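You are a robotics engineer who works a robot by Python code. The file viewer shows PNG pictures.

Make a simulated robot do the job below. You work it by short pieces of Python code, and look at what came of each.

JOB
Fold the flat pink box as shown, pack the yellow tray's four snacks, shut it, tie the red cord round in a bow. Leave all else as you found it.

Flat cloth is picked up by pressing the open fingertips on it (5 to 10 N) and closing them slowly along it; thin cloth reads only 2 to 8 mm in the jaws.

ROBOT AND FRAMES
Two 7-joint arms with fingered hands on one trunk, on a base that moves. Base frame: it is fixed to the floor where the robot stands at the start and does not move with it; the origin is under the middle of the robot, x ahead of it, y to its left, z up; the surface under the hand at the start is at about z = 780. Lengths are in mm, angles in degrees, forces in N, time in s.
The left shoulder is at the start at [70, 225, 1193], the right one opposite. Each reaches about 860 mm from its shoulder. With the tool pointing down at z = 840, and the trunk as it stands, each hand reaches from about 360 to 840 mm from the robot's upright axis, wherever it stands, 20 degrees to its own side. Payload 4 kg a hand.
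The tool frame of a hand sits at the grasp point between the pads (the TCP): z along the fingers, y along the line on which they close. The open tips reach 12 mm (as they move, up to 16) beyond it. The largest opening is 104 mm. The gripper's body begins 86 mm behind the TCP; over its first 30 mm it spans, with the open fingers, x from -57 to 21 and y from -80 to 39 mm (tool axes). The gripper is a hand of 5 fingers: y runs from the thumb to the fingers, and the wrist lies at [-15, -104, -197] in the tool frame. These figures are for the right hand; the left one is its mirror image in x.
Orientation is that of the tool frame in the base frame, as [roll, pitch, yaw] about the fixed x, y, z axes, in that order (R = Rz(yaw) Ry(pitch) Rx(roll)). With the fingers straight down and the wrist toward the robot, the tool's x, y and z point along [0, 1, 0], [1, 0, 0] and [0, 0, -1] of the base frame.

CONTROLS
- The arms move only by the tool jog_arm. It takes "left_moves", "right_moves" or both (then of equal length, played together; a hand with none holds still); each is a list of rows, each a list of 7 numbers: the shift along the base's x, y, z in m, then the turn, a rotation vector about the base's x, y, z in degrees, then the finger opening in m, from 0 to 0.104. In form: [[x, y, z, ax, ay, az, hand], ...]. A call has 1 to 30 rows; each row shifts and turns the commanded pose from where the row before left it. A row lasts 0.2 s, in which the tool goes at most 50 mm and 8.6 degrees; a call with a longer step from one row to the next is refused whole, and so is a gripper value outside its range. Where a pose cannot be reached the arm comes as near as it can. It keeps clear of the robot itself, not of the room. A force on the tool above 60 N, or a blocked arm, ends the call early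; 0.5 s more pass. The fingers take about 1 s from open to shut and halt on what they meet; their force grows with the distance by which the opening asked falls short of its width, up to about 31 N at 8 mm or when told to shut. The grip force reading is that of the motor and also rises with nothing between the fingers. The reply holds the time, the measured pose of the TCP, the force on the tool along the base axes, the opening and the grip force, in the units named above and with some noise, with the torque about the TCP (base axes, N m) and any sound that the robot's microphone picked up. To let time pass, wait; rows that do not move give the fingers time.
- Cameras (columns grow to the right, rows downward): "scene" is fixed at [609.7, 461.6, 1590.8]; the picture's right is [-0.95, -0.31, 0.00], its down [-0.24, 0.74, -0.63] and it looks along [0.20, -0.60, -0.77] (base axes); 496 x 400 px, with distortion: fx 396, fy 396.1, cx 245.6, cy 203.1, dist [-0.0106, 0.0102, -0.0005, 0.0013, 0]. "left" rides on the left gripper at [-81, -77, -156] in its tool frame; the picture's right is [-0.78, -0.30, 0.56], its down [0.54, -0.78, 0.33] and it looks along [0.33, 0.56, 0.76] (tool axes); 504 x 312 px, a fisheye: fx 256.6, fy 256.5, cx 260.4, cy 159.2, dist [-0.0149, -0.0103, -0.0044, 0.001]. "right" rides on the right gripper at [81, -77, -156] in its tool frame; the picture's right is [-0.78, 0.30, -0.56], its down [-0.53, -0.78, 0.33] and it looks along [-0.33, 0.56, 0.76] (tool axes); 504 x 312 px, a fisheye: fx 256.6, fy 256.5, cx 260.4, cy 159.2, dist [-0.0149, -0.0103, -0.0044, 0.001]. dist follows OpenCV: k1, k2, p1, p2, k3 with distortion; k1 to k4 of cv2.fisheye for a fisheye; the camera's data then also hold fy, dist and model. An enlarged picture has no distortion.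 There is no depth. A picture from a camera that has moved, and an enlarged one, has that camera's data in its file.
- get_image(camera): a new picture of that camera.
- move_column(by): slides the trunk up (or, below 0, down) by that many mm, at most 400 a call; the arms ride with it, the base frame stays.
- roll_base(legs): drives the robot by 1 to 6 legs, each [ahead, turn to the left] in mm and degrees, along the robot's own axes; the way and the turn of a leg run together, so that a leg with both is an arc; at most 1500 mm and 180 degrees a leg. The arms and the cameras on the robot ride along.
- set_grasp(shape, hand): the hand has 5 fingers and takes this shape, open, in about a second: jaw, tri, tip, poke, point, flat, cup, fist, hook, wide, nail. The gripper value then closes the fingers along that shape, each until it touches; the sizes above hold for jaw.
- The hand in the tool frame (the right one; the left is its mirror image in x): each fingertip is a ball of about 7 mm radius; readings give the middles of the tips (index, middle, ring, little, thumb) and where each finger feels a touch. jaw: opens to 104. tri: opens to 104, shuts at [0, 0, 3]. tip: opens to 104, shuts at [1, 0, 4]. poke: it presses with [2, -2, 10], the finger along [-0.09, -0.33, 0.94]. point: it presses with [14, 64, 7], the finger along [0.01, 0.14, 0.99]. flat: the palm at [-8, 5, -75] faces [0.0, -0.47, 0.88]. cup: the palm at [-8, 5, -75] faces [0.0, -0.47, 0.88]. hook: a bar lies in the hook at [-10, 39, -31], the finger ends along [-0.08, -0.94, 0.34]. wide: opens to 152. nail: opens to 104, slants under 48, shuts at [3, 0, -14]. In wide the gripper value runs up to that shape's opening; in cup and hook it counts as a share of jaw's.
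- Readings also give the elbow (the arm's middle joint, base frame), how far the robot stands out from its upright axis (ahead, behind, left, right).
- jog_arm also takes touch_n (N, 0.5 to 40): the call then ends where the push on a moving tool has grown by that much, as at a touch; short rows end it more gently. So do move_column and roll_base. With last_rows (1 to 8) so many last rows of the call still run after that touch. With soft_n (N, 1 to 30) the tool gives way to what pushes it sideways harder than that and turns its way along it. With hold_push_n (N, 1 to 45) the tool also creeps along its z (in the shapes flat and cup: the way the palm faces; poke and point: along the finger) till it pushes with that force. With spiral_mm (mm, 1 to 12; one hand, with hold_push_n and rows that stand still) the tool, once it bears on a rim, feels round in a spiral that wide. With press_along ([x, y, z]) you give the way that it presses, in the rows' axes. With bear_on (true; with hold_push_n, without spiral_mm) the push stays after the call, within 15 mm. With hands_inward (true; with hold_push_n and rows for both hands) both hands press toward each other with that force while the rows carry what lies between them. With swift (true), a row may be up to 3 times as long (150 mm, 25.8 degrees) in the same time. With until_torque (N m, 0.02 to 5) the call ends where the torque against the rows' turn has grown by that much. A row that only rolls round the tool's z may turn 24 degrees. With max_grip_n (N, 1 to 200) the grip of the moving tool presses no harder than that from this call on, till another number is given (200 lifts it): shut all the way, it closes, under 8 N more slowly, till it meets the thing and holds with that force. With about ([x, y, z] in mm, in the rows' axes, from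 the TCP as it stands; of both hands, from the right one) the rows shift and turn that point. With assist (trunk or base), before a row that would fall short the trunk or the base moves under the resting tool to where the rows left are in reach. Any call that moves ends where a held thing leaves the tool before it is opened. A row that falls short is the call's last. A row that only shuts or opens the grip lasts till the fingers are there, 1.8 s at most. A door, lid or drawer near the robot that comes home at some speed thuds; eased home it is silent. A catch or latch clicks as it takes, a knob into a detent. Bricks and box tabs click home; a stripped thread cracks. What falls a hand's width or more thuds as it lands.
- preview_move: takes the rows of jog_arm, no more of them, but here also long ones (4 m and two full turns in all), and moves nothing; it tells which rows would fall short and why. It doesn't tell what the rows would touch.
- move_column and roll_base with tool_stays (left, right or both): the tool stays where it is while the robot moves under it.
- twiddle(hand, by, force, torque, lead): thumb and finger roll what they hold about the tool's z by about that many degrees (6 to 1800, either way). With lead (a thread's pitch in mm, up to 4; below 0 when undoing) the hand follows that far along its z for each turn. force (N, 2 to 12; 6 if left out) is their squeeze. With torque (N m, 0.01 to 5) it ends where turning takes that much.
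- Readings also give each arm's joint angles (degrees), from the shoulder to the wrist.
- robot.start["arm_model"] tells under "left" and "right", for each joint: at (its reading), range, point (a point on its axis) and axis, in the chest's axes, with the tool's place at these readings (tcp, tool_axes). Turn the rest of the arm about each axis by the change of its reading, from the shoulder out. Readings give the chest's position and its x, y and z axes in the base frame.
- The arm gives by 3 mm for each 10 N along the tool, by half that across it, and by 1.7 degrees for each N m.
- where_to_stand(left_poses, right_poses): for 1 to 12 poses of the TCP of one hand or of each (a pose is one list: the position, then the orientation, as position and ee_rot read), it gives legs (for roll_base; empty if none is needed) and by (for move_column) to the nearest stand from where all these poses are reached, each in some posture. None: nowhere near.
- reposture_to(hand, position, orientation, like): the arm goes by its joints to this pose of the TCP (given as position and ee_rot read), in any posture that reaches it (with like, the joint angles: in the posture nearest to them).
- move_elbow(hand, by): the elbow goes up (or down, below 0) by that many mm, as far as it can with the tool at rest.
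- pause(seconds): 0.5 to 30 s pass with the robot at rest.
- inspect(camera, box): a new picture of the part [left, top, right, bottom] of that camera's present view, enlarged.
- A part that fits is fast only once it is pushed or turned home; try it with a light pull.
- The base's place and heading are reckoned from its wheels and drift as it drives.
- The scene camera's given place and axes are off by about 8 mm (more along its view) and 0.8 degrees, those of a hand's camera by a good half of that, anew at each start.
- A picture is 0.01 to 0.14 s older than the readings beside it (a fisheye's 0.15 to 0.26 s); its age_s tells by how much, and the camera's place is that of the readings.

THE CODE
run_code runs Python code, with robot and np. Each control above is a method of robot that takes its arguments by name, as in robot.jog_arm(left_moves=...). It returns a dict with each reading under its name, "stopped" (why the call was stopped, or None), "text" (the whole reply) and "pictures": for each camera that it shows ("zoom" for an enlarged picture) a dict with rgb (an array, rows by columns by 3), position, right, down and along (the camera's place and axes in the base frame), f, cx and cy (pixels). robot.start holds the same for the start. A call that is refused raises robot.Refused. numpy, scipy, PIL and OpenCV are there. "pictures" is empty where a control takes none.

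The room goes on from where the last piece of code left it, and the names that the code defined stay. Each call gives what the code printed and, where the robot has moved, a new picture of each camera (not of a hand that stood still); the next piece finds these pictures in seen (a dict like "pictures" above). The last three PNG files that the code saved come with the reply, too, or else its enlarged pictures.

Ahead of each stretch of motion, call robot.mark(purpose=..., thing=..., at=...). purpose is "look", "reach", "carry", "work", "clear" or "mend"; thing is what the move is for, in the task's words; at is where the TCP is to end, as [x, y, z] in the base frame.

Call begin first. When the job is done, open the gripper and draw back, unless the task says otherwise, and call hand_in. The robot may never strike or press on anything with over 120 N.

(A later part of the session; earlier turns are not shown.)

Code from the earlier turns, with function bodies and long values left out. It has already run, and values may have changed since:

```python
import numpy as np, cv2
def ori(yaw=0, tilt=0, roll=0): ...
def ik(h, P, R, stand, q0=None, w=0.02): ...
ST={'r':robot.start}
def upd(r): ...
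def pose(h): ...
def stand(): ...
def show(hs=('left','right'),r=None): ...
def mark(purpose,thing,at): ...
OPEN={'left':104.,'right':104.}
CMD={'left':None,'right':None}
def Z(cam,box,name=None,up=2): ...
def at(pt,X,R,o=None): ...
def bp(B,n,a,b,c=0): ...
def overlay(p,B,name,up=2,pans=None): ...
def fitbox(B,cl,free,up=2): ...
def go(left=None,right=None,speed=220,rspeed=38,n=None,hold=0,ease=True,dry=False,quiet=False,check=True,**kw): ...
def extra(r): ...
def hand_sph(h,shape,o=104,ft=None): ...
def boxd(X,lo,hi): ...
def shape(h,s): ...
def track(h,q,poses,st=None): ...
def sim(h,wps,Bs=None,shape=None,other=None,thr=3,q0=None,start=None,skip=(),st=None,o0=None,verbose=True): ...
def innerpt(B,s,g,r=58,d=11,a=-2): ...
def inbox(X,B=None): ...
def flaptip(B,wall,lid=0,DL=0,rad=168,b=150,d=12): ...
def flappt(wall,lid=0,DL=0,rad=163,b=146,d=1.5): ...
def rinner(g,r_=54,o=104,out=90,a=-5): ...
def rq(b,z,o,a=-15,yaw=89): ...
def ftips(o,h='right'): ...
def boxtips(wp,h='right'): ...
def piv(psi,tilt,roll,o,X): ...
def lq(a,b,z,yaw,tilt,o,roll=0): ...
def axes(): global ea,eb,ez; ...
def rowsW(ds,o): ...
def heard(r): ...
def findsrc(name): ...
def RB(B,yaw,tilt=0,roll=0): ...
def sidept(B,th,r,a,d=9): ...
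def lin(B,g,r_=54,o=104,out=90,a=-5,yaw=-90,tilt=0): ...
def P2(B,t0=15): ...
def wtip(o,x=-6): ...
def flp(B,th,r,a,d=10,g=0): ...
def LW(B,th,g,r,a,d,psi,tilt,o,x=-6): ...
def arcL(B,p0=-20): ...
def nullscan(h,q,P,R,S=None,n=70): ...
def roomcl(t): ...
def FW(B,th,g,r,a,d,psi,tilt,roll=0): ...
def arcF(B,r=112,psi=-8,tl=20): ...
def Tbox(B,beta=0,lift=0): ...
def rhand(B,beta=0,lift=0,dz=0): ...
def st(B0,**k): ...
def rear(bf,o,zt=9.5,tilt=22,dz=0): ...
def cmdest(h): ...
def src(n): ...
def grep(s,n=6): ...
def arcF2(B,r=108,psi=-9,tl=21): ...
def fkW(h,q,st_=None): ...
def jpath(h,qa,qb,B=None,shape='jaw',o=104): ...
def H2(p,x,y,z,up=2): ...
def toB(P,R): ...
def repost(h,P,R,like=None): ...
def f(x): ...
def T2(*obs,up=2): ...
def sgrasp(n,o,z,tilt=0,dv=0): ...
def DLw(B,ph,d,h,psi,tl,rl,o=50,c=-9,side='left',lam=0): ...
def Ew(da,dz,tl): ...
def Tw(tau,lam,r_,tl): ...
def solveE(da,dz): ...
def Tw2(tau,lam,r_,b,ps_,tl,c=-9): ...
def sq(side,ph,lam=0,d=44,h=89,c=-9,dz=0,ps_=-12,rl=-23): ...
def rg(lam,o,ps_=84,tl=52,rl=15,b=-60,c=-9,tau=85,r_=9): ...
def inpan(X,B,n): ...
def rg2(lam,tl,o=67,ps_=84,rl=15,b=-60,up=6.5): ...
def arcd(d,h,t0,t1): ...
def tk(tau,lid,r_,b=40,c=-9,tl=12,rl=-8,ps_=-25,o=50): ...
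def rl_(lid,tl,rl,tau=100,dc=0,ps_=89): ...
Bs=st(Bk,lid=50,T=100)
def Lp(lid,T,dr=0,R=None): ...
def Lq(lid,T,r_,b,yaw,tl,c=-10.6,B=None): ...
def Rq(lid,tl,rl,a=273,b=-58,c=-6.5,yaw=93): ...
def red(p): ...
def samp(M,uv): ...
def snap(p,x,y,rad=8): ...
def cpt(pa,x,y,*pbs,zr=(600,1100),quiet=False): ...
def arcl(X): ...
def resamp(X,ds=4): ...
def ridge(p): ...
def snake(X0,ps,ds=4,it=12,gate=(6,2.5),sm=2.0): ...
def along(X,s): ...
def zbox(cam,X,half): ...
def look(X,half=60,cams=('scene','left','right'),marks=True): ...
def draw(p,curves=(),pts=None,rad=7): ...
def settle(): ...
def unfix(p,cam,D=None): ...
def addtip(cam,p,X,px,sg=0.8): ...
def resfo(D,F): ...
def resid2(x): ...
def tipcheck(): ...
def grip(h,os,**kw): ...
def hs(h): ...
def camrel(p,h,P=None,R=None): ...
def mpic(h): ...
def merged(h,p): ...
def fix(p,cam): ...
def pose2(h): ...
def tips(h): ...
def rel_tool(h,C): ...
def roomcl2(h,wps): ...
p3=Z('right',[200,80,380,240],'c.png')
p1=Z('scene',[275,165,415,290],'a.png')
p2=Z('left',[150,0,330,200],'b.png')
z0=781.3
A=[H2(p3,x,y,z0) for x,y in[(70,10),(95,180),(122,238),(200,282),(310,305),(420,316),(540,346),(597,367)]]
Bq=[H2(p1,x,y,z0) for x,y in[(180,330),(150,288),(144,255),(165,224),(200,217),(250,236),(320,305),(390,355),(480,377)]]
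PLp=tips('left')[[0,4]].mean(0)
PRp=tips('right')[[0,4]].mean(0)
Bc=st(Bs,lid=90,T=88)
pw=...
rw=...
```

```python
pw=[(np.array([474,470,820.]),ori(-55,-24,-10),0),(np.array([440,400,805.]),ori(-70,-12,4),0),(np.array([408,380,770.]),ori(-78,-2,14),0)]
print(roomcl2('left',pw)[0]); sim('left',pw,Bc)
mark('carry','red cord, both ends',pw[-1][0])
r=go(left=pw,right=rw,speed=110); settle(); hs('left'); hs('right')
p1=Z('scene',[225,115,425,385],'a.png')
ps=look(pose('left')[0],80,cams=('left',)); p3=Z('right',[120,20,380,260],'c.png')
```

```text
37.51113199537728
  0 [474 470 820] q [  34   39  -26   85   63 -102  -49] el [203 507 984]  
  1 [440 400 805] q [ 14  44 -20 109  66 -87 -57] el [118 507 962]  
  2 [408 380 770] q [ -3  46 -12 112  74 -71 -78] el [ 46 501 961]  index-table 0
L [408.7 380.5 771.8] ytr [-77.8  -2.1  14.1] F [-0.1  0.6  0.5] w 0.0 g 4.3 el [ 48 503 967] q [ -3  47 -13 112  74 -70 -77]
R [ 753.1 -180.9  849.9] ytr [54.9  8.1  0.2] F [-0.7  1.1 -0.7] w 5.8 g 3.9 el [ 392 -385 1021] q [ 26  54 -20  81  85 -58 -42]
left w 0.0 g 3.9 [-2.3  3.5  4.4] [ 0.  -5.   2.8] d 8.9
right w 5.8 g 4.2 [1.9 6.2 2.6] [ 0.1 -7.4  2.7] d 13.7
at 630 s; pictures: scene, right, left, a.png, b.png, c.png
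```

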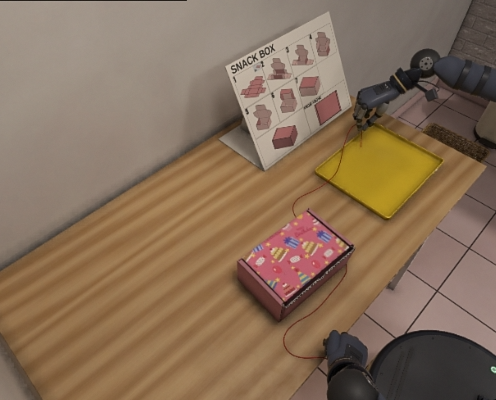

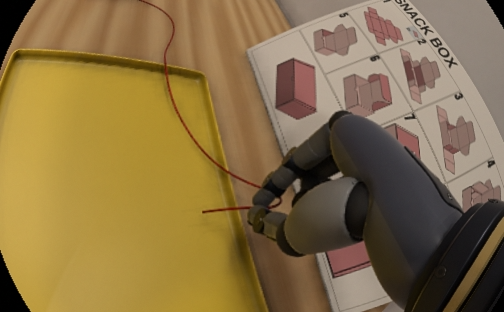

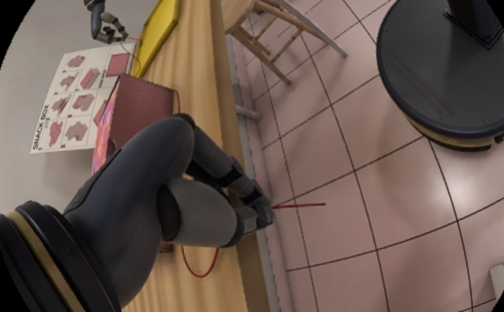

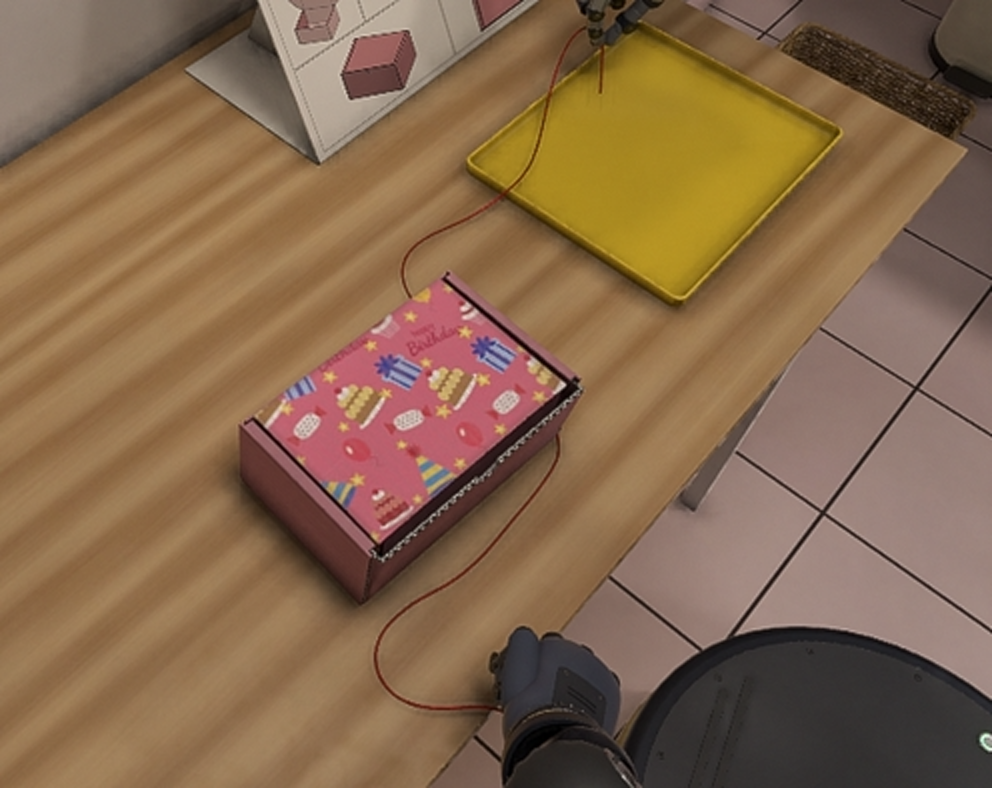

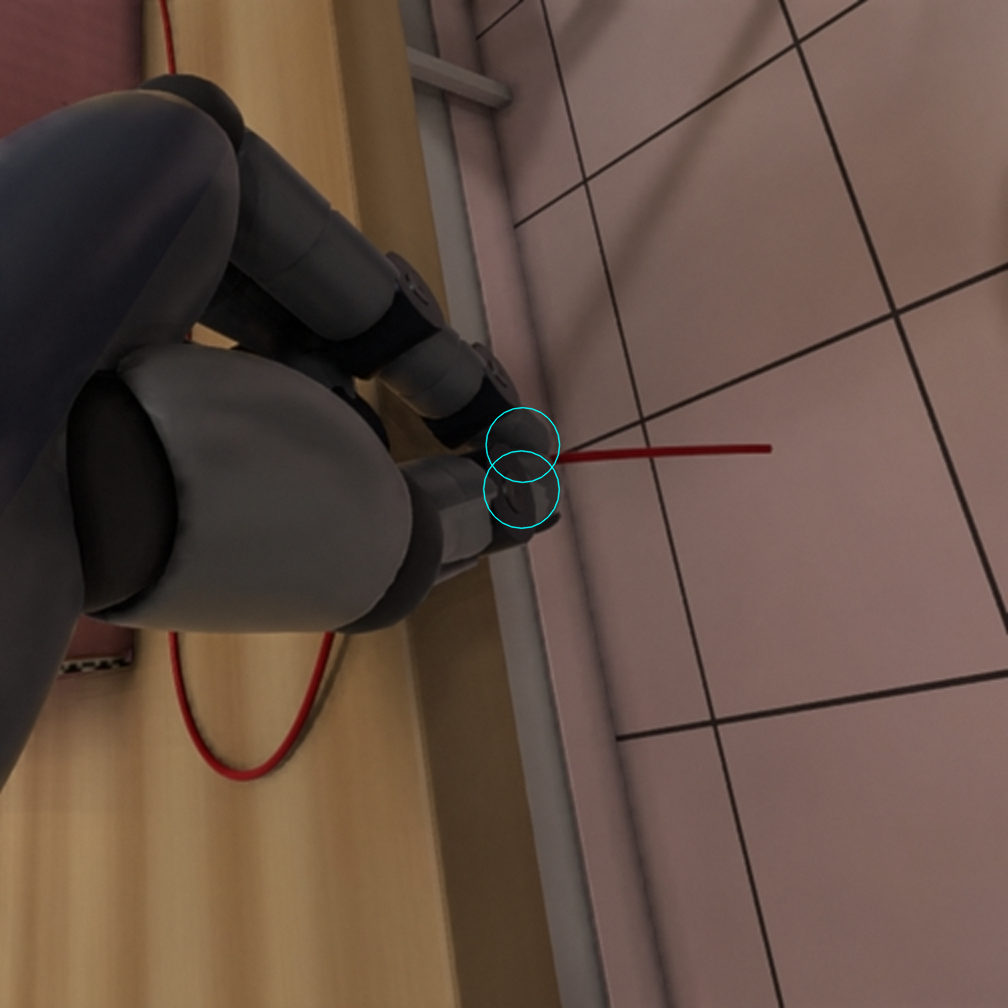

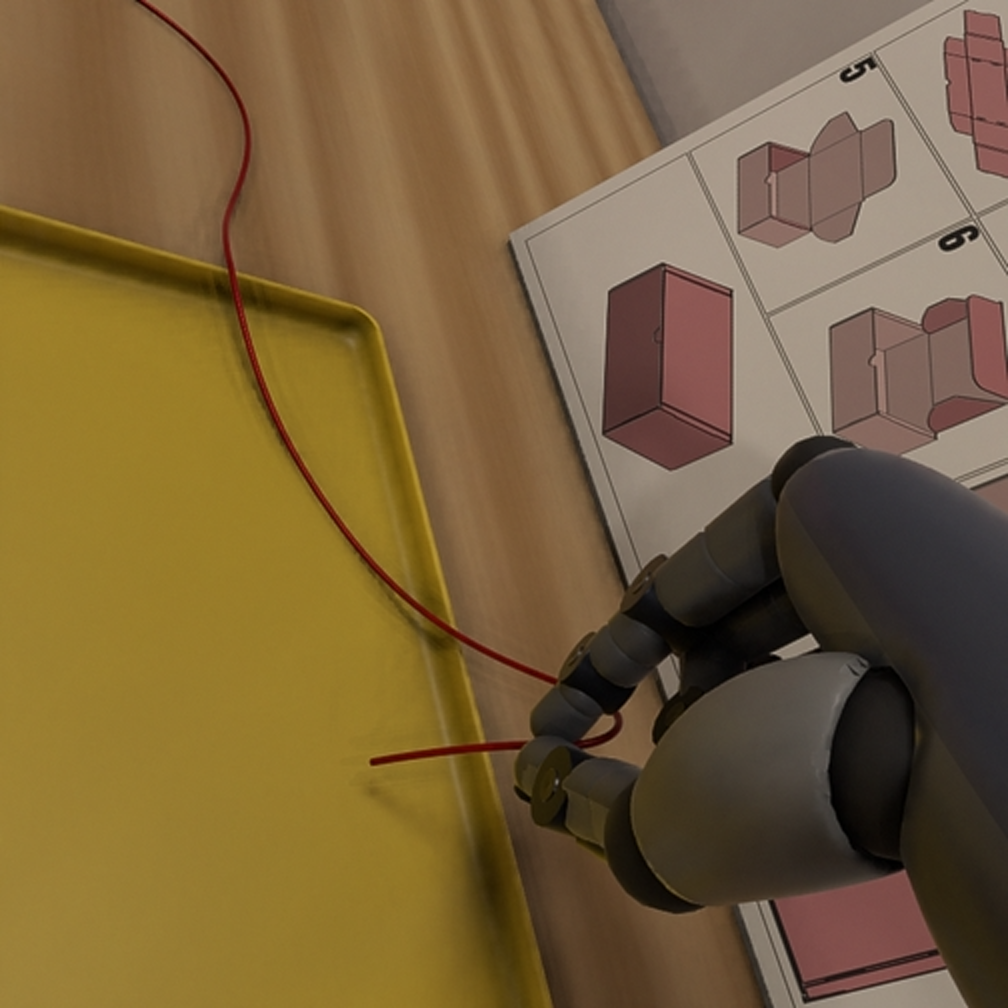

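```python
mark('clear','red cord, left end',[410,375,840])
PL,RL=pose('left')
r=upd(robot.jog_arm(left_moves=rowsW([[0,0,0],[0,0,0]],22))); OPEN['left']=22
Rw=RB(Bc,0,0,0); ctr=bp(Bc,'base',-3,-8,0); wb=(np.array([ctr[0],ctr[1],915.]),Rw,104)
pw=[(PL+[-8,0,55],ori(-72,0,10),26),(np.array([500,330,925.]),ori(-35,0,2),70),wb]
print(roomcl2('left',pw)[0]); sim('left',pw,Bc)
mark('reach','pink box',wb[0])
r=go(left=pw,speed=170,quiet=True); shape('left','wide'); settle(); show(('left',))
p1=Z('scene',[215,190,395,385],'a.png'); p2=Z('left',[130,60,400,310],'b.png')
```

```text
22.852696912099375
  0 [401 380 827] q [ -2  50  -8 118  79 -75 -65] el [ 46 518 979]  upper-handle 23, fore-handle 33
  1 [500 330 925] q [ 24  36 -18 121  56 -88 -10] el [175 488 954]  upper-handle 25
  2 [603 274 915] q [ 35  17 -31 108  24 -92  19] el [266 408 940]  
left wide 152.0 [[-5.0, 82.4, -14.1], [10.2, 81.2, -11.9], [27.9, 77.8, -13.4], [45.0, 67.6, -27.5], [0.0, -82.9, -13.9]]
L [600.9 274.3 912.8] ytr [-5.   0.1  0. ] F [-0.4  0.6  0.1] w 152.1 g 0.1 el [263 407 938] q [ 34  18 -31 109  25 -91  19]
at 637 s; pictures: scene, left, a.png, b.png
```

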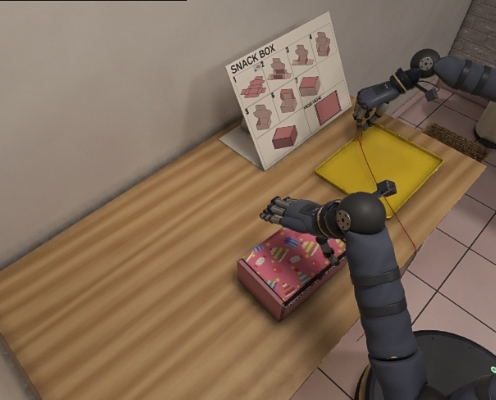

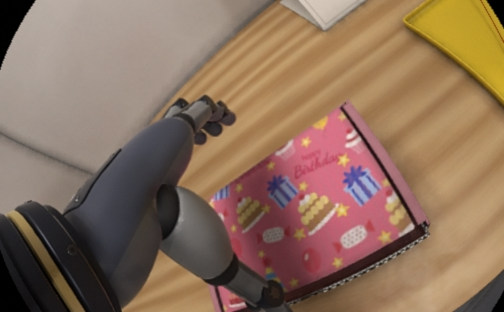

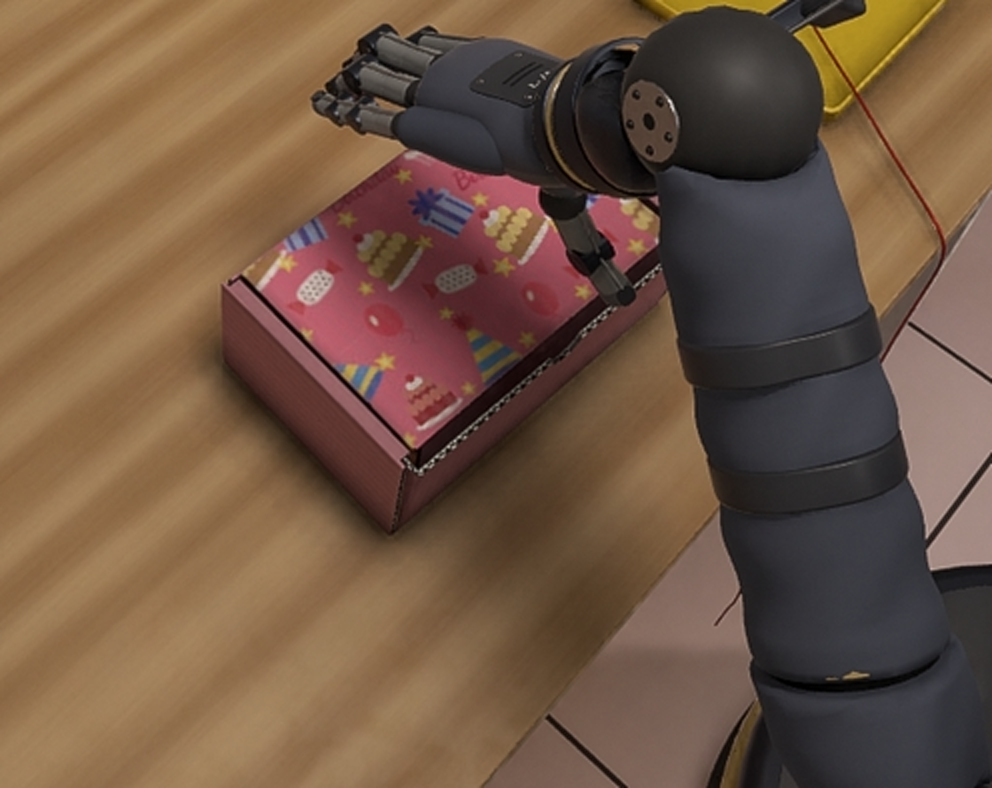

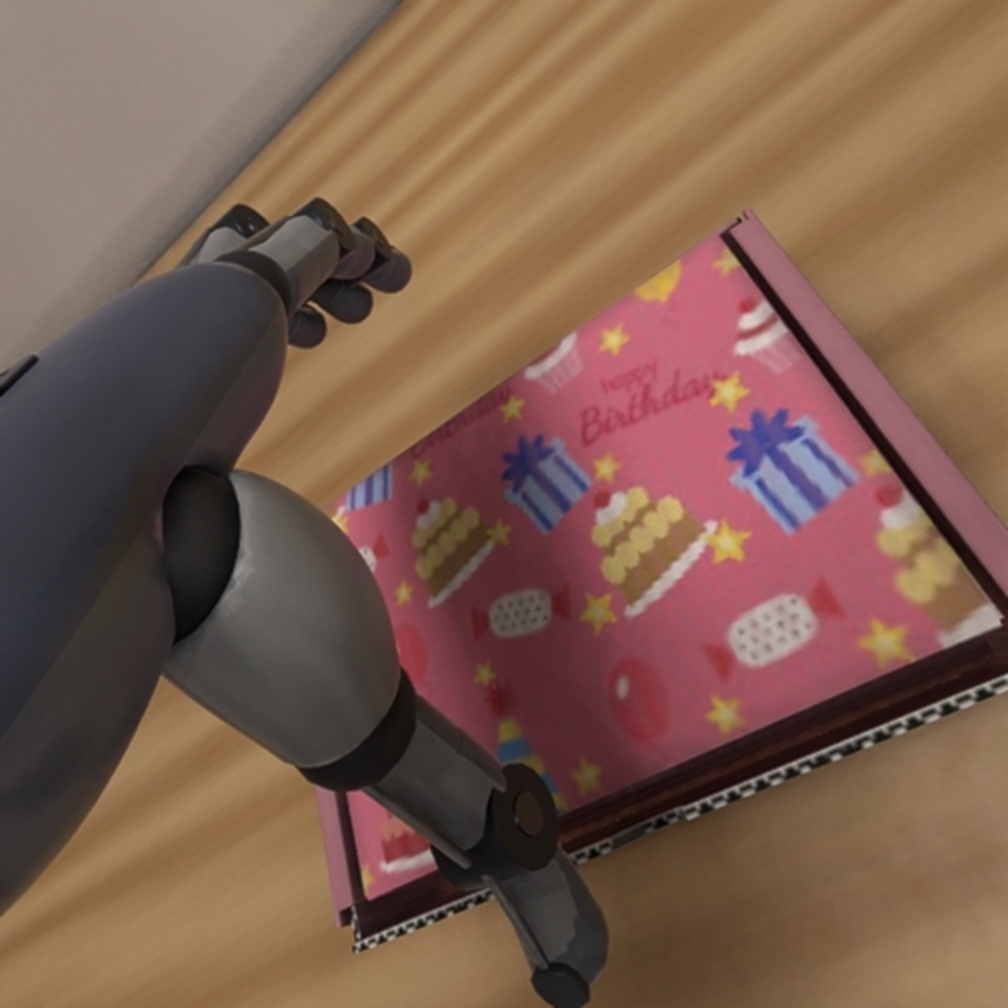

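```python
hs('right')
p1=Z('scene',[300,100,470,380],'a.png'); p3=Z('right',[0,60,330,300],'c.png')
print(H2(p1,0,0,781))
FTW=np.array(ST['r']['left_fingertips'])
Bn=st(Bc,x=575,y=152,yaw=5)
def gripL(B,b=15,dz=0):
    c=bp(B,'base',-3,b,0); return (np.array([c[0],c[1],780+86-8-14+dz]),RB(B,0,0,0),140)
wl=gripL(Bn); qL=ik('left',wl[0],wl[1],stand(),np.array(ST['r']['left_joint angles'],float)); print(qL)
```

```text
right w 5.8 g 4.2 [1.9 6.2 2.6] [ 0.1 -7.4  2.7] d 13.7
[1370.49606482  138.94398729  781.        ]
(array([ 19.07047454,  -0.35552607, -36.71378468, 108.54986879,
        -5.42776259, -90.93218159,  26.30883968]), np.float64(0.0027489861790244902), array([223.70790814, 291.06801186, 886.24837534]), array([ 465.35562879,  172.45341574, 1041.2812825 ]))
at 641 s; pictures: a.png, c.png
```

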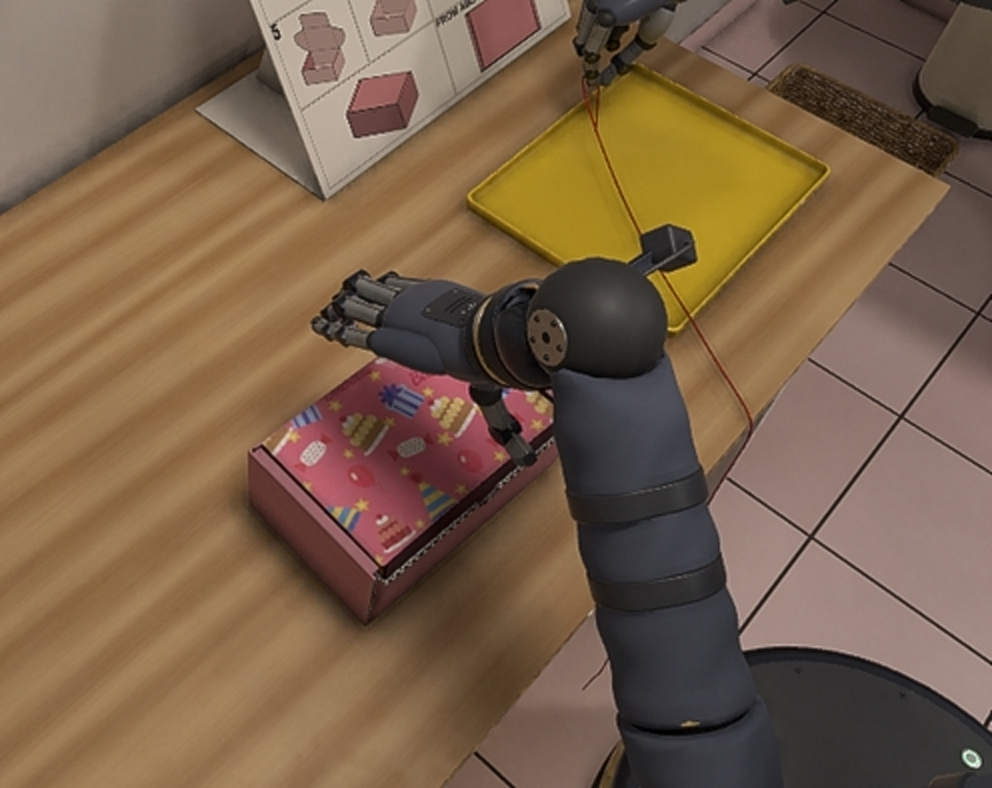

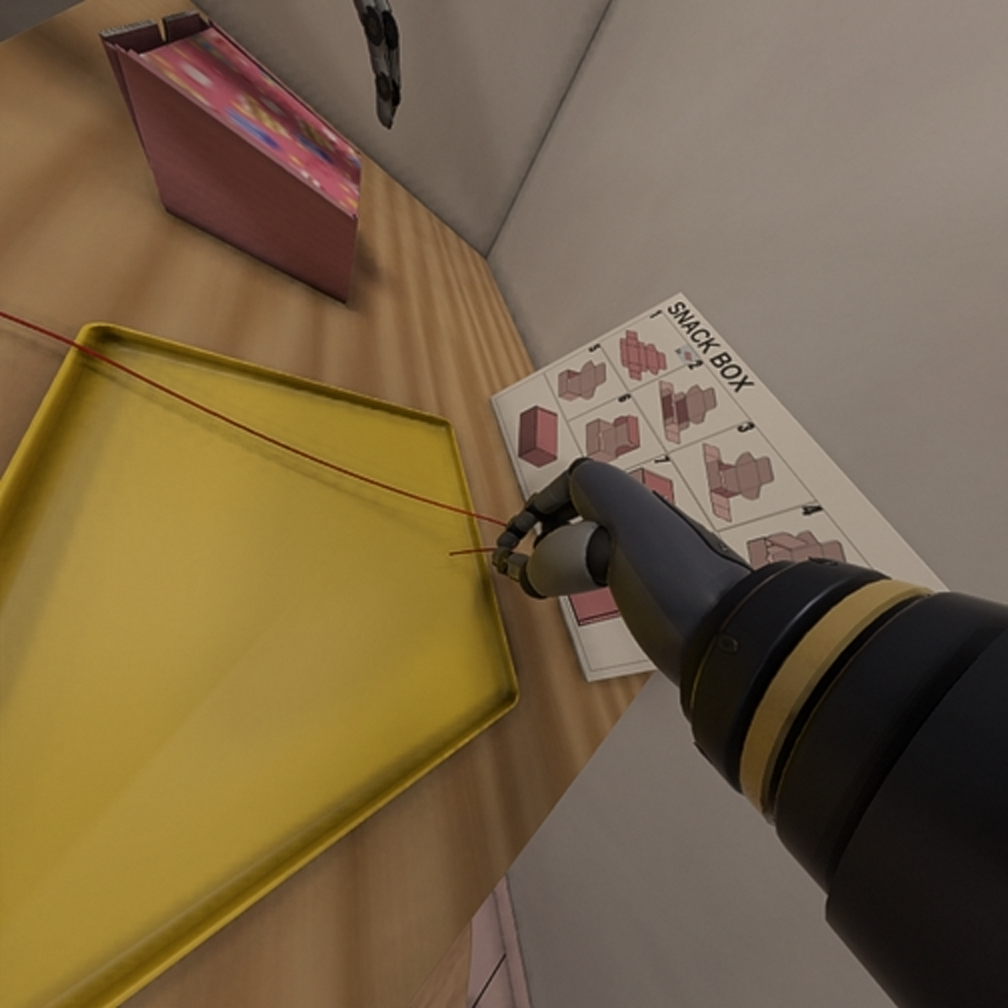

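```python
def armsph(h,P,R,shp,o,q0,ft=None):
    q,e,el,wr=ik(h,P,R,stand(),np.array(q0,float)); sh=track(h,q,[(P,R)],None)[0][4]
    n,S,r_=hand_sph(h,shp,o,ft); X=np.r_[P+S@R.T,np.linspace(sh,el,8),np.linspace(el,wr,9)[1:]]; return q,e,n+['upper']*8+['fore']*8,X,np.r_[r_,[58]*8,np.linspace(52,40,8)]
def gap(A,B_):
    d=np.linalg.norm(A[3][:,None]-B_[3][None],axis=2)-A[4][:,None]-B_[4][None]; i,j=np.unravel_index(d.argmin(),d.shape); return round(d.min()),A[2][i],B_[2][j]
def boxgap(A,B,h=86):
    Y=inbox(A[3],B); d=boxd(Y,[-77,-110,-3],[70,110,h-3])-A[4]; return round(d.min()),A[2][d.argmin()]
LA=armsph('left',wl[0]+[0,0,15],wl[1],'wide',140,ST['r']['left_joint angles'])
res=[]
for v in(750,780):
  for yw in(45,60,75,90):
    for tl in(10,30):
      for rl in(0,20):
        R_=ori(yw,tl,rl); A=armsph('right',np.array([v,168,803.]),R_,'tip',0,ST['r']['right_joint angles'])
        res.append((v,yw,tl,rl,round(A[1]),np.round(A[0]).astype(int).tolist(),gap(A,LA),boxgap(A,Bn,101)))
for x in res:
    if x[4]<1: print(x)
```

```text
(750, 45, 10, 0, 0, [40, 13, -41, 73, 31, -51, 4], (-15, 'cam', 'index'), (31, 'cuff'))
(750, 45, 10, 20, 0, [42, 16, -39, 64, 59, -47, -5], (42, 'cam', 'index'), (43, 'cuff'))
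(750, 45, 30, 0, 0, [24, 9, -26, 78, 30, -31, -13], (23, 'cam', 'index'), (-21, 'cuff'))
(750, 45, 30, 20, 0, [28, 14, -29, 72, 57, -28, -14], (36, 'cam', 'index'), (-8, 'cuff'))
(750, 60, 10, 0, 0, [39, 8, -28, 67, 43, -56, -27], (16, 'cam', 'index'), (45, 'cuff'))
(750, 60, 10, 20, 0, [46, 8, -25, 50, 65, -60, -34], (69, 'cam', 'index'), (69, 'cam'))
(750, 60, 30, 0, 0, [31, 15, -31, 70, 66, -33, -44], (55, 'cam', 'index'), (0, 'cam'))
(750, 60, 30, 20, 0, [34, 12, -24, 60, 82, -43, -46], (72, 'cam', 'index'), (23, 'cam'))
(750, 75, 10, 0, 0, [46, 11, -35, 56, 64, -57, -47], (51, 'cam', 'index'), (47, 'cam'))
(750, 75, 10, 20, 0, [58, 1, -13, 23, 63, -71, -60], (77, 'fore', 'cam'), (76, 'cam'))
(750, 75, 30, 0, 0, [36, 10, -21, 57, 80, -52, -71], (73, 'index', 'middle'), (1, 'cam'))
(750, 75, 30, 20, 0, [44, 5, -12, 39, 82, -63, -67], (93, 'thumb', 'index'), (28, 'cam'))
(750, 90, 10, 0, 0, [51, 2, -17, 40, 58, -72, -73], (73, 'index', 'middle'), (48, 'cam'))
(750, 90, 30, 0, 0, [48, 5, -12, 34, 81, -70, -91], (76, 'index', 'index'), (20, 'cam'))
(780, 45, 10, 0, 0, [45, 12, -42, 64, 36, -47, 1], (5, 'cam', 'index'), (47, 'cam'))
(780, 45, 10, 20, 0, [48, 13, -40, 53, 65, -45, -12], (61, 'cam', 'index'), (68, 'wrist'))
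(780, 45, 30, 0, 0, [29, 7, -23, 71, 36, -30, -21], (14, 'cam', 'index'), (-5, 'wrist'))
(780, 45, 30, 20, 0, [33, 13, -29, 63, 66, -28, -22], (41, 'cam', 'index'), (15, 'wrist'))
(780, 60, 10, 0, 0, [47, 11, -38, 56, 54, -49, -28], (31, 'cam', 'index'), (47, 'cam'))
(780, 60, 10, 20, 0, [53, 2, -15, 34, 60, -61, -44], (87, 'cam', 'index'), (79, 'cam'))
(780, 60, 30, 0, 0, [37, 14, -32, 61, 75, -32, -51], (54, 'cam', 'index'), (0, 'cam'))
(780, 60, 30, 20, 0, [40, 10, -23, 48, 86, -45, -53], (80, 'cam', 'index'), (24, 'cam'))
(780, 75, 10, 0, 0, [51, 6, -30, 43, 64, -58, -56], (64, 'cam', 'index'), (49, 'cam'))
(780, 75, 30, 0, 0, [44, 10, -25, 45, 88, -51, -78], (93, 'cam', 'index'), (2, 'cam'))
(780, 90, 10, 0, 0, [67, -2, -11, 8, 59, -65, -89], (70, 'upper', 'cam'), (58, 'cam'))
at 641 s; pictures: none, as the robot has not moved
```

```python
p2=Z('left',[200,90,440,310],'b.png'); 
Bc2=st(Bc); overlay(p2,Bc2,'b.png',pans=['F','lid','B','SR'])
c=bp(Bc,'base',-4,-20,0); wg=(np.array([c[0],c[1],862.]),RB(Bc,0,0,0),152)
mark('reach','pink box',wg[0])
r=go(left=[wg],speed=70); settle(); print(inbox(tips('left'),Bc))
p1=Z('scene',[245,200,375,310],'a.png'); p3=Z('right',[110,0,290,110],'c.png')
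```

```text
L [602.7 262.3 862.9] ytr [-4.   0.1 -0.1] F [ 0.4 -0.   0.4] w 152.1 g 0.0 el [246 402 924] q [ 30  17 -33 106  20 -85  20]
[[ 79.7 -26.2  95.4]
 [ 80.7  -8.9  94.5]
 [ 80.    8.7  97.5]
 [ 73.9  24.7 116.7]
 [-87.3 -20.9  94.9]]
at 644 s; pictures: scene, left, b.png, a.png, c.png
```

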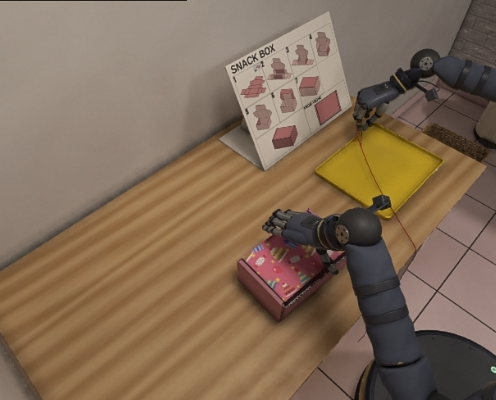

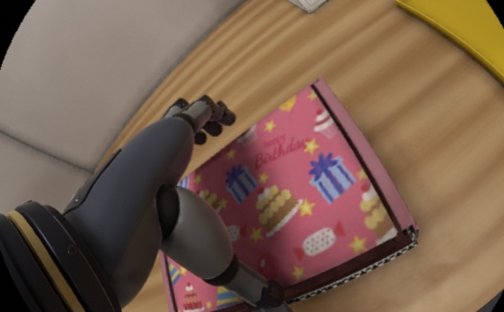

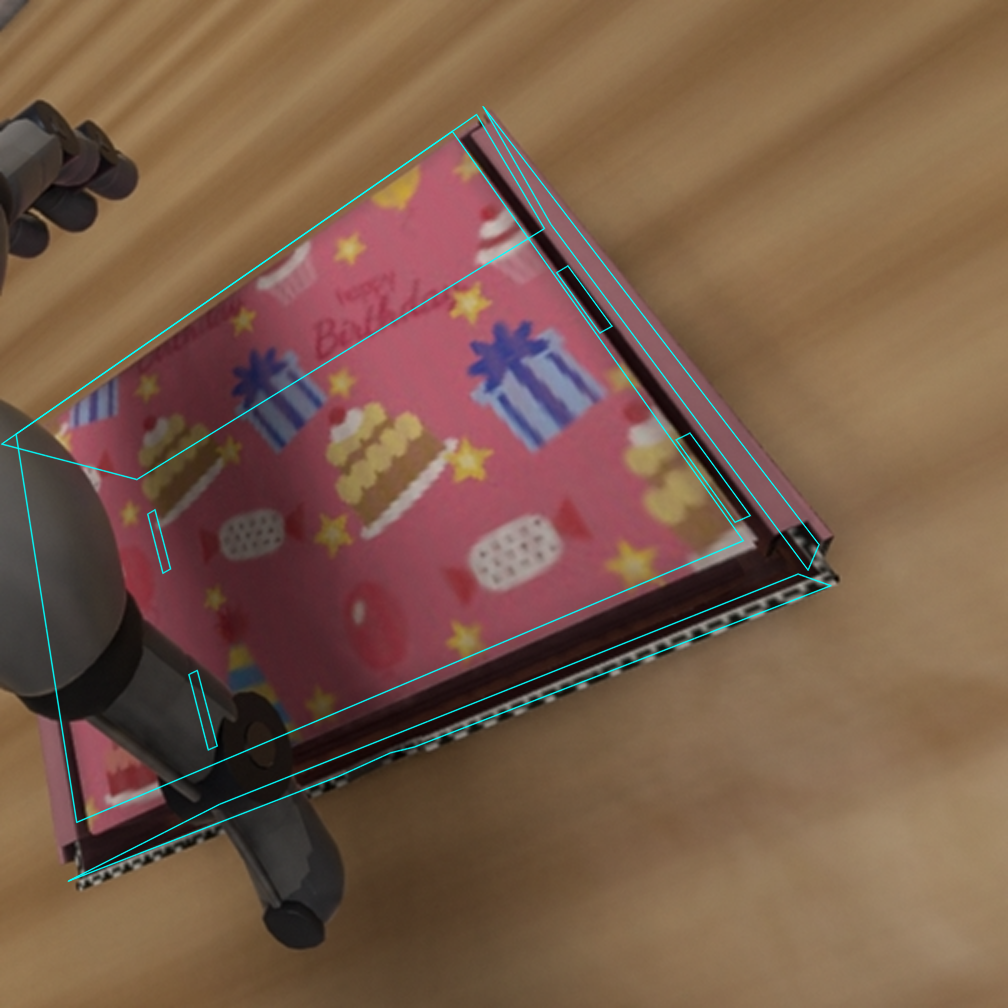

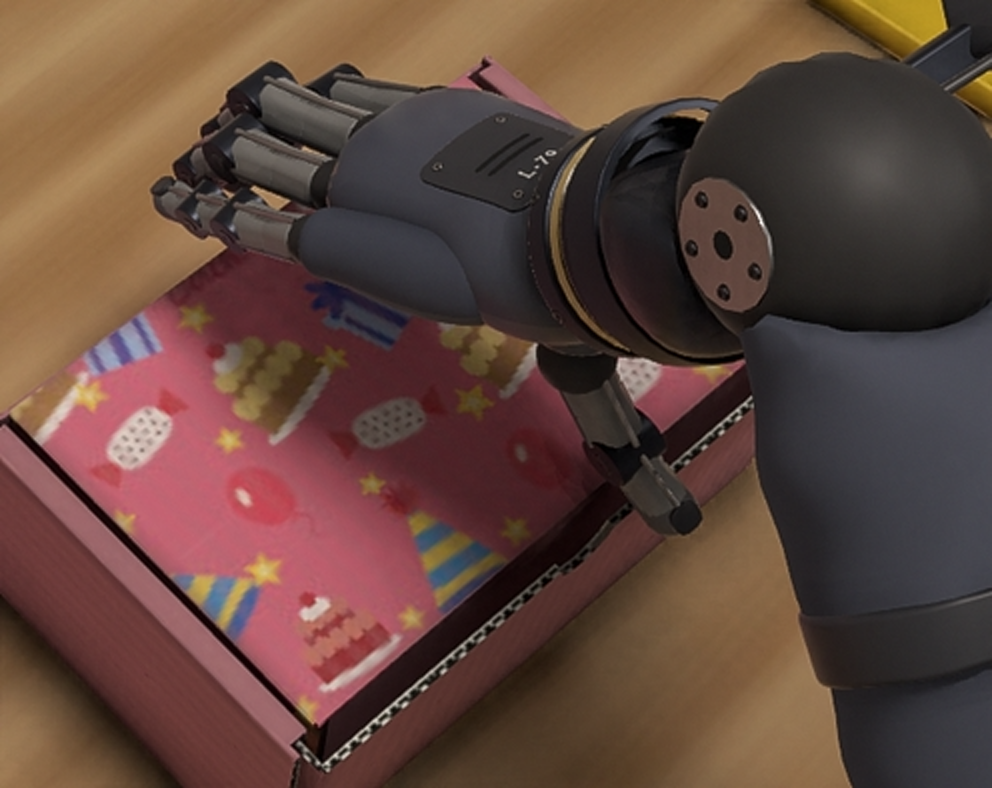

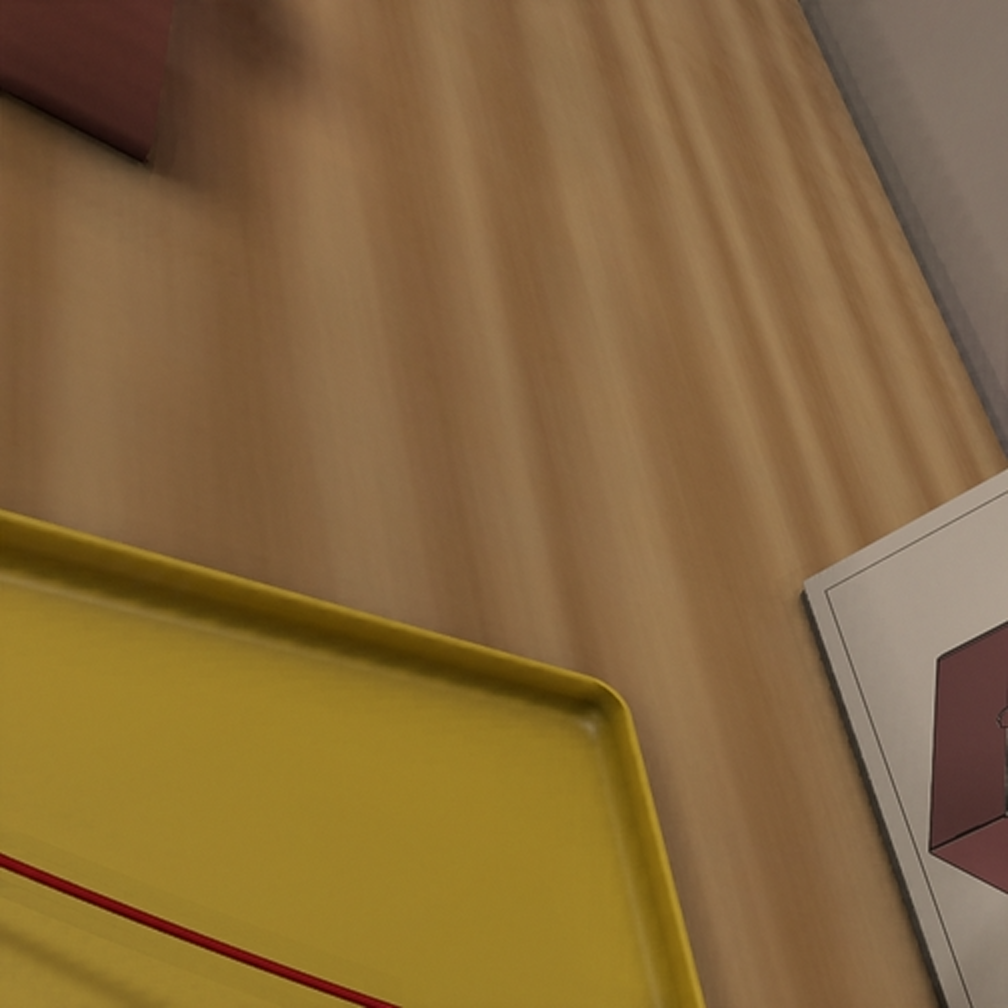

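```python
r=upd(robot.jog_arm(left_moves=rowsW([[-3,0,-4],[0,0,-4],[0,0,-4],[0,0,-3],[0,0,-3]],152),touch_n=3)); extra(r); print(inbox(tips('left'),Bc)[[0,1,4]]); CMD['left']=None
grip('left',[146,140,134,128,124,124],max_grip_n=9); show(('left',)); print(inbox(tips('left'),Bc)); print(ST['r'].get('left_touch'))
p1=Z('scene',[245,200,375,310],'a.png'); p2=Z('left',[200,90,440,310],'b.png')
```

```text
>> stopped in row 5 (left hand): the force on the tool changed by as much as was asked; the commanded pose now li left_touch: [-, -, -, -, [-0.5, -70.0, -16.4]]
[[ 76.1 -26.9  79.1]
 [ 77.1  -9.6  78.2]
 [-90.7 -22.   80.9]]
  >>  left_touch: [[-6.1, 74.3, -17.4], -, [28.1, 74.3, -16.3], -, [1.1, -70.0, -15.2]] | Lmean [-0.63  0.08  2.77] | Rmean [-0.06 -0.13 -0.01]
left w 150.6 g 5.3 [ -6.6  81.  -13. ] [ -0.1 -83.1 -14. ] d 164.2 [[-6.0, 73.9, -16.8], None, [27.6, 73.9, -16.9], None, [-0.1, -70.3, -16.2]]
L [599.3 261.7 848.4] ytr [-4.  -0.2  0. ] F [-0.3  0.9  3.5] w 150.6 g 5.3 el [231 400 920] q [ 28  17 -34 105  19 -83  20]
[[ 75.2 -27.3  77.4]
 [ 77.1  -9.6  77.4]
 [ 74.3   6.6  78.4]
 [ 66.8  23.3  96.1]
 [-89.  -21.7  78.9]]
[[-6.0, 73.9, -16.8], None, [27.6, 73.9, -16.9], None, [-0.1, -70.3, -16.2]]
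at 648 s; pictures: scene, left, a.png, b.png
```

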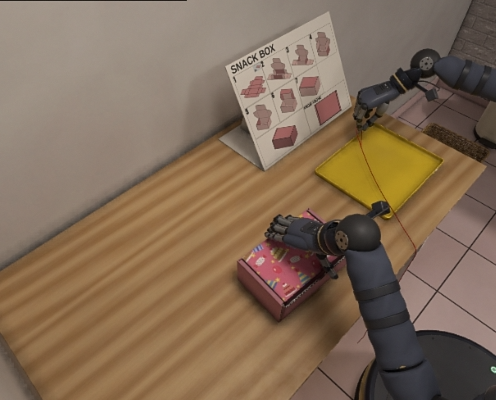

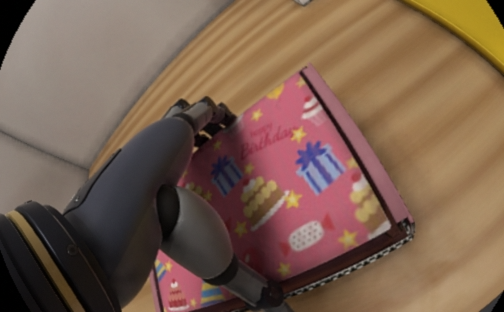

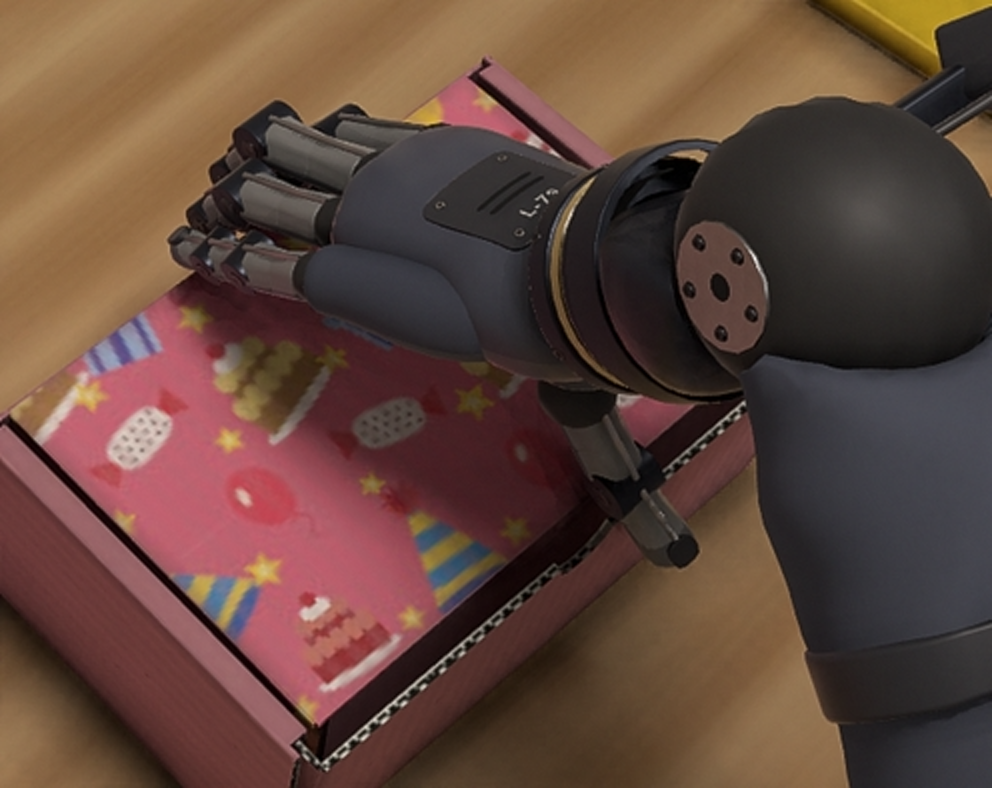

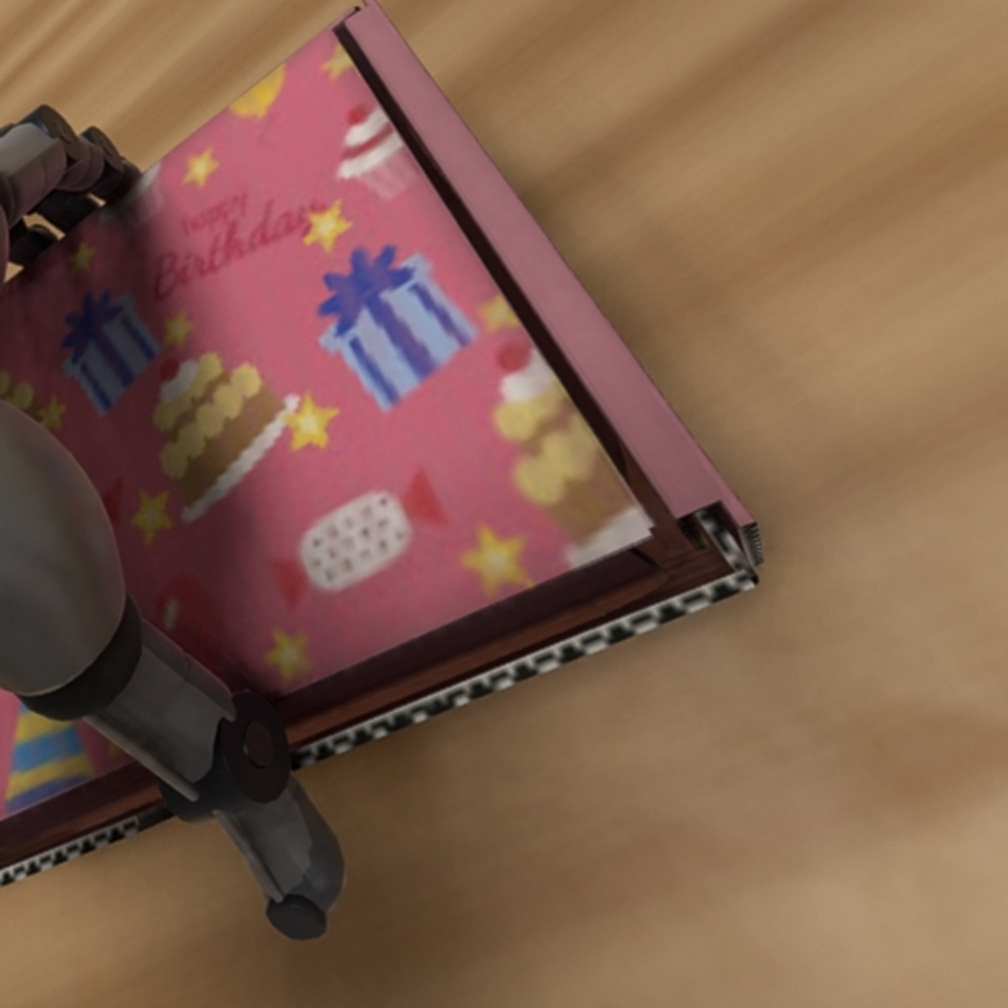

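```python
CMD['left']=None; PL,RL=pose('left'); th=tips('left')[4]
w=at((0,-83,-14),th+[0,0,3.0],ori(-4,-4,0),152)
r=go(left=[w],n=3,hold=1,touch_n=4); print(inbox(tips('left'),Bc)[[0,1,2,4]]); CMD['left']=None
grip('left',[144,136,128,120,120,120],max_grip_n=11); show(('left',)); print(inbox(tips('left'),Bc)[[0,1,2,4]])
mark('carry','pink box',[575,130,850])
r=upd(robot.jog_arm(left_moves=rowsW([[0,0,2],[0,0,3],[0,0,3],[0,0,3],[0,0,0]],120))); extra(r); settle(); show(('left',)); print(inbox(tips('left'),Bc)[[0,1,2,4]],ST['r']['left_mean force'])
p1=Z('scene',[225,200,375,330],'a.png')
```

```text
>>  left_touch: [[-7.5, 72.6, -24.3], -, -, -, [0.1, -69.5, -15.0]]
L [598.  262.3 844.2] ytr [-4.1 -3.6  0.1] F [1.7 0.3 2.1] w 151.9 g 0.0 el [246 398 923] q [ 30  16 -34 103  21 -85  19]
[[ 76.  -26.1  71.9]
 [ 76.6  -9.1  69.2]
 [ 74.9   8.4  71. ]
 [-90.3 -20.9  81.8]]
  >>  left_touch: [[-7.3, 72.9, -24.2], [11.0, 74.4, -10.7], [28.1, 72.7, -20.2], -, [0.9, -69.8, -14.9]] | Lmean [ 0.81 -0.26  2.6 ] | Rmean [-0.01  0.02 -0.17]
left w 146.3 g 5.3 [ -5.7  80.7 -12.9] [  0.2 -81.3 -13.1] d 162.1 [[-6.5, 71.8, -23.0], [10.7, 73.0, -9.3], [27.8, 72.4, -19.8], None, [1.0, -70.5, -13.8]]
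L [598.9 262.2 845.2] ytr [-4.1 -3.4  0.1] F [1.2 0.  4.3] w 146.3 g 5.3 el [248 397 921] q [ 30  16 -34 103  21 -86  19]
[[ 75.3 -26.3  70.4]
 [ 73.3 -10.   69.3]
 [ 73.    7.1  70.8]
 [-86.4 -21.1  80.4]]
  >>  left_touch: [[-6.2, 70.3, -14.3], -, -, -, [0.4, -71.9, -4.4]]
L [597.6 260.9 855.2] ytr [-4.  -3.7  0.3] F [ 0.3 -0.2  2. ] w 138.8 g 5.0 el [250 398 925] q [ 31  16 -34 104  21 -87  19]
[[ 68.7 -27.4  76.5]
 [ 67.9  -9.9  75.2]
 [ 70.4   5.9  79.4]
 [-84.8 -22.3  84.9]] [0.58, -0.31, 1.0]
at 654 s; pictures: scene, left, a.png
```

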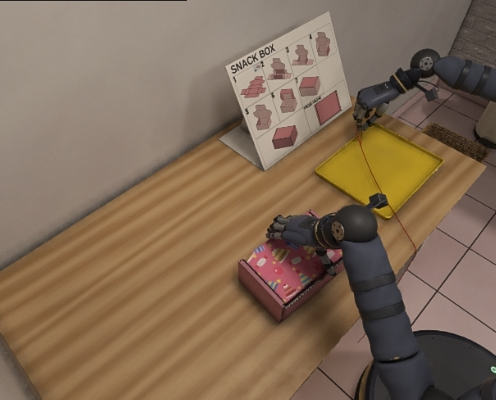

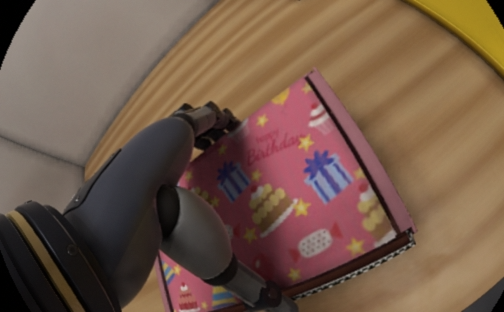

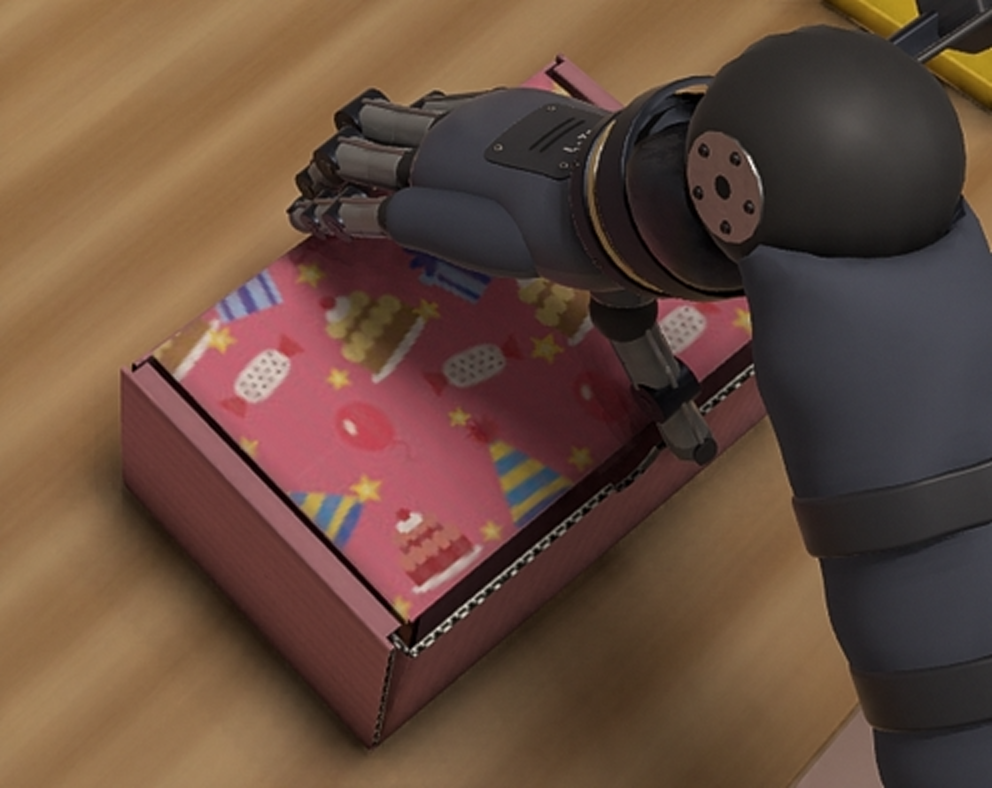

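```python
print(ST['r'].get('left_touch'),ST['r']['left_fingertips'],ST['r']['left_moment'])
p1=Z('scene',[228,235,308,325],'a.png'); p3=Z('right',[100,0,200,60],'c.png'); p2=Z('left',[240,255,320,312],'b.png')
```

```text
[[-5.5, 69.9, -13.4], [10.6, 71.1, -7.1], None, None, [-0.2, -71.7, -4.7]] [[-6.1, 76.0, -9.4], [11.4, 75.4, -7.9], [27.2, 77.7, -12.2], [43.2, 69.2, -28.8], [-0.2, -77.7, -7.8]] [0.03, 0.03, 0.04]
at 654 s; pictures: a.png, c.png, b.png
```

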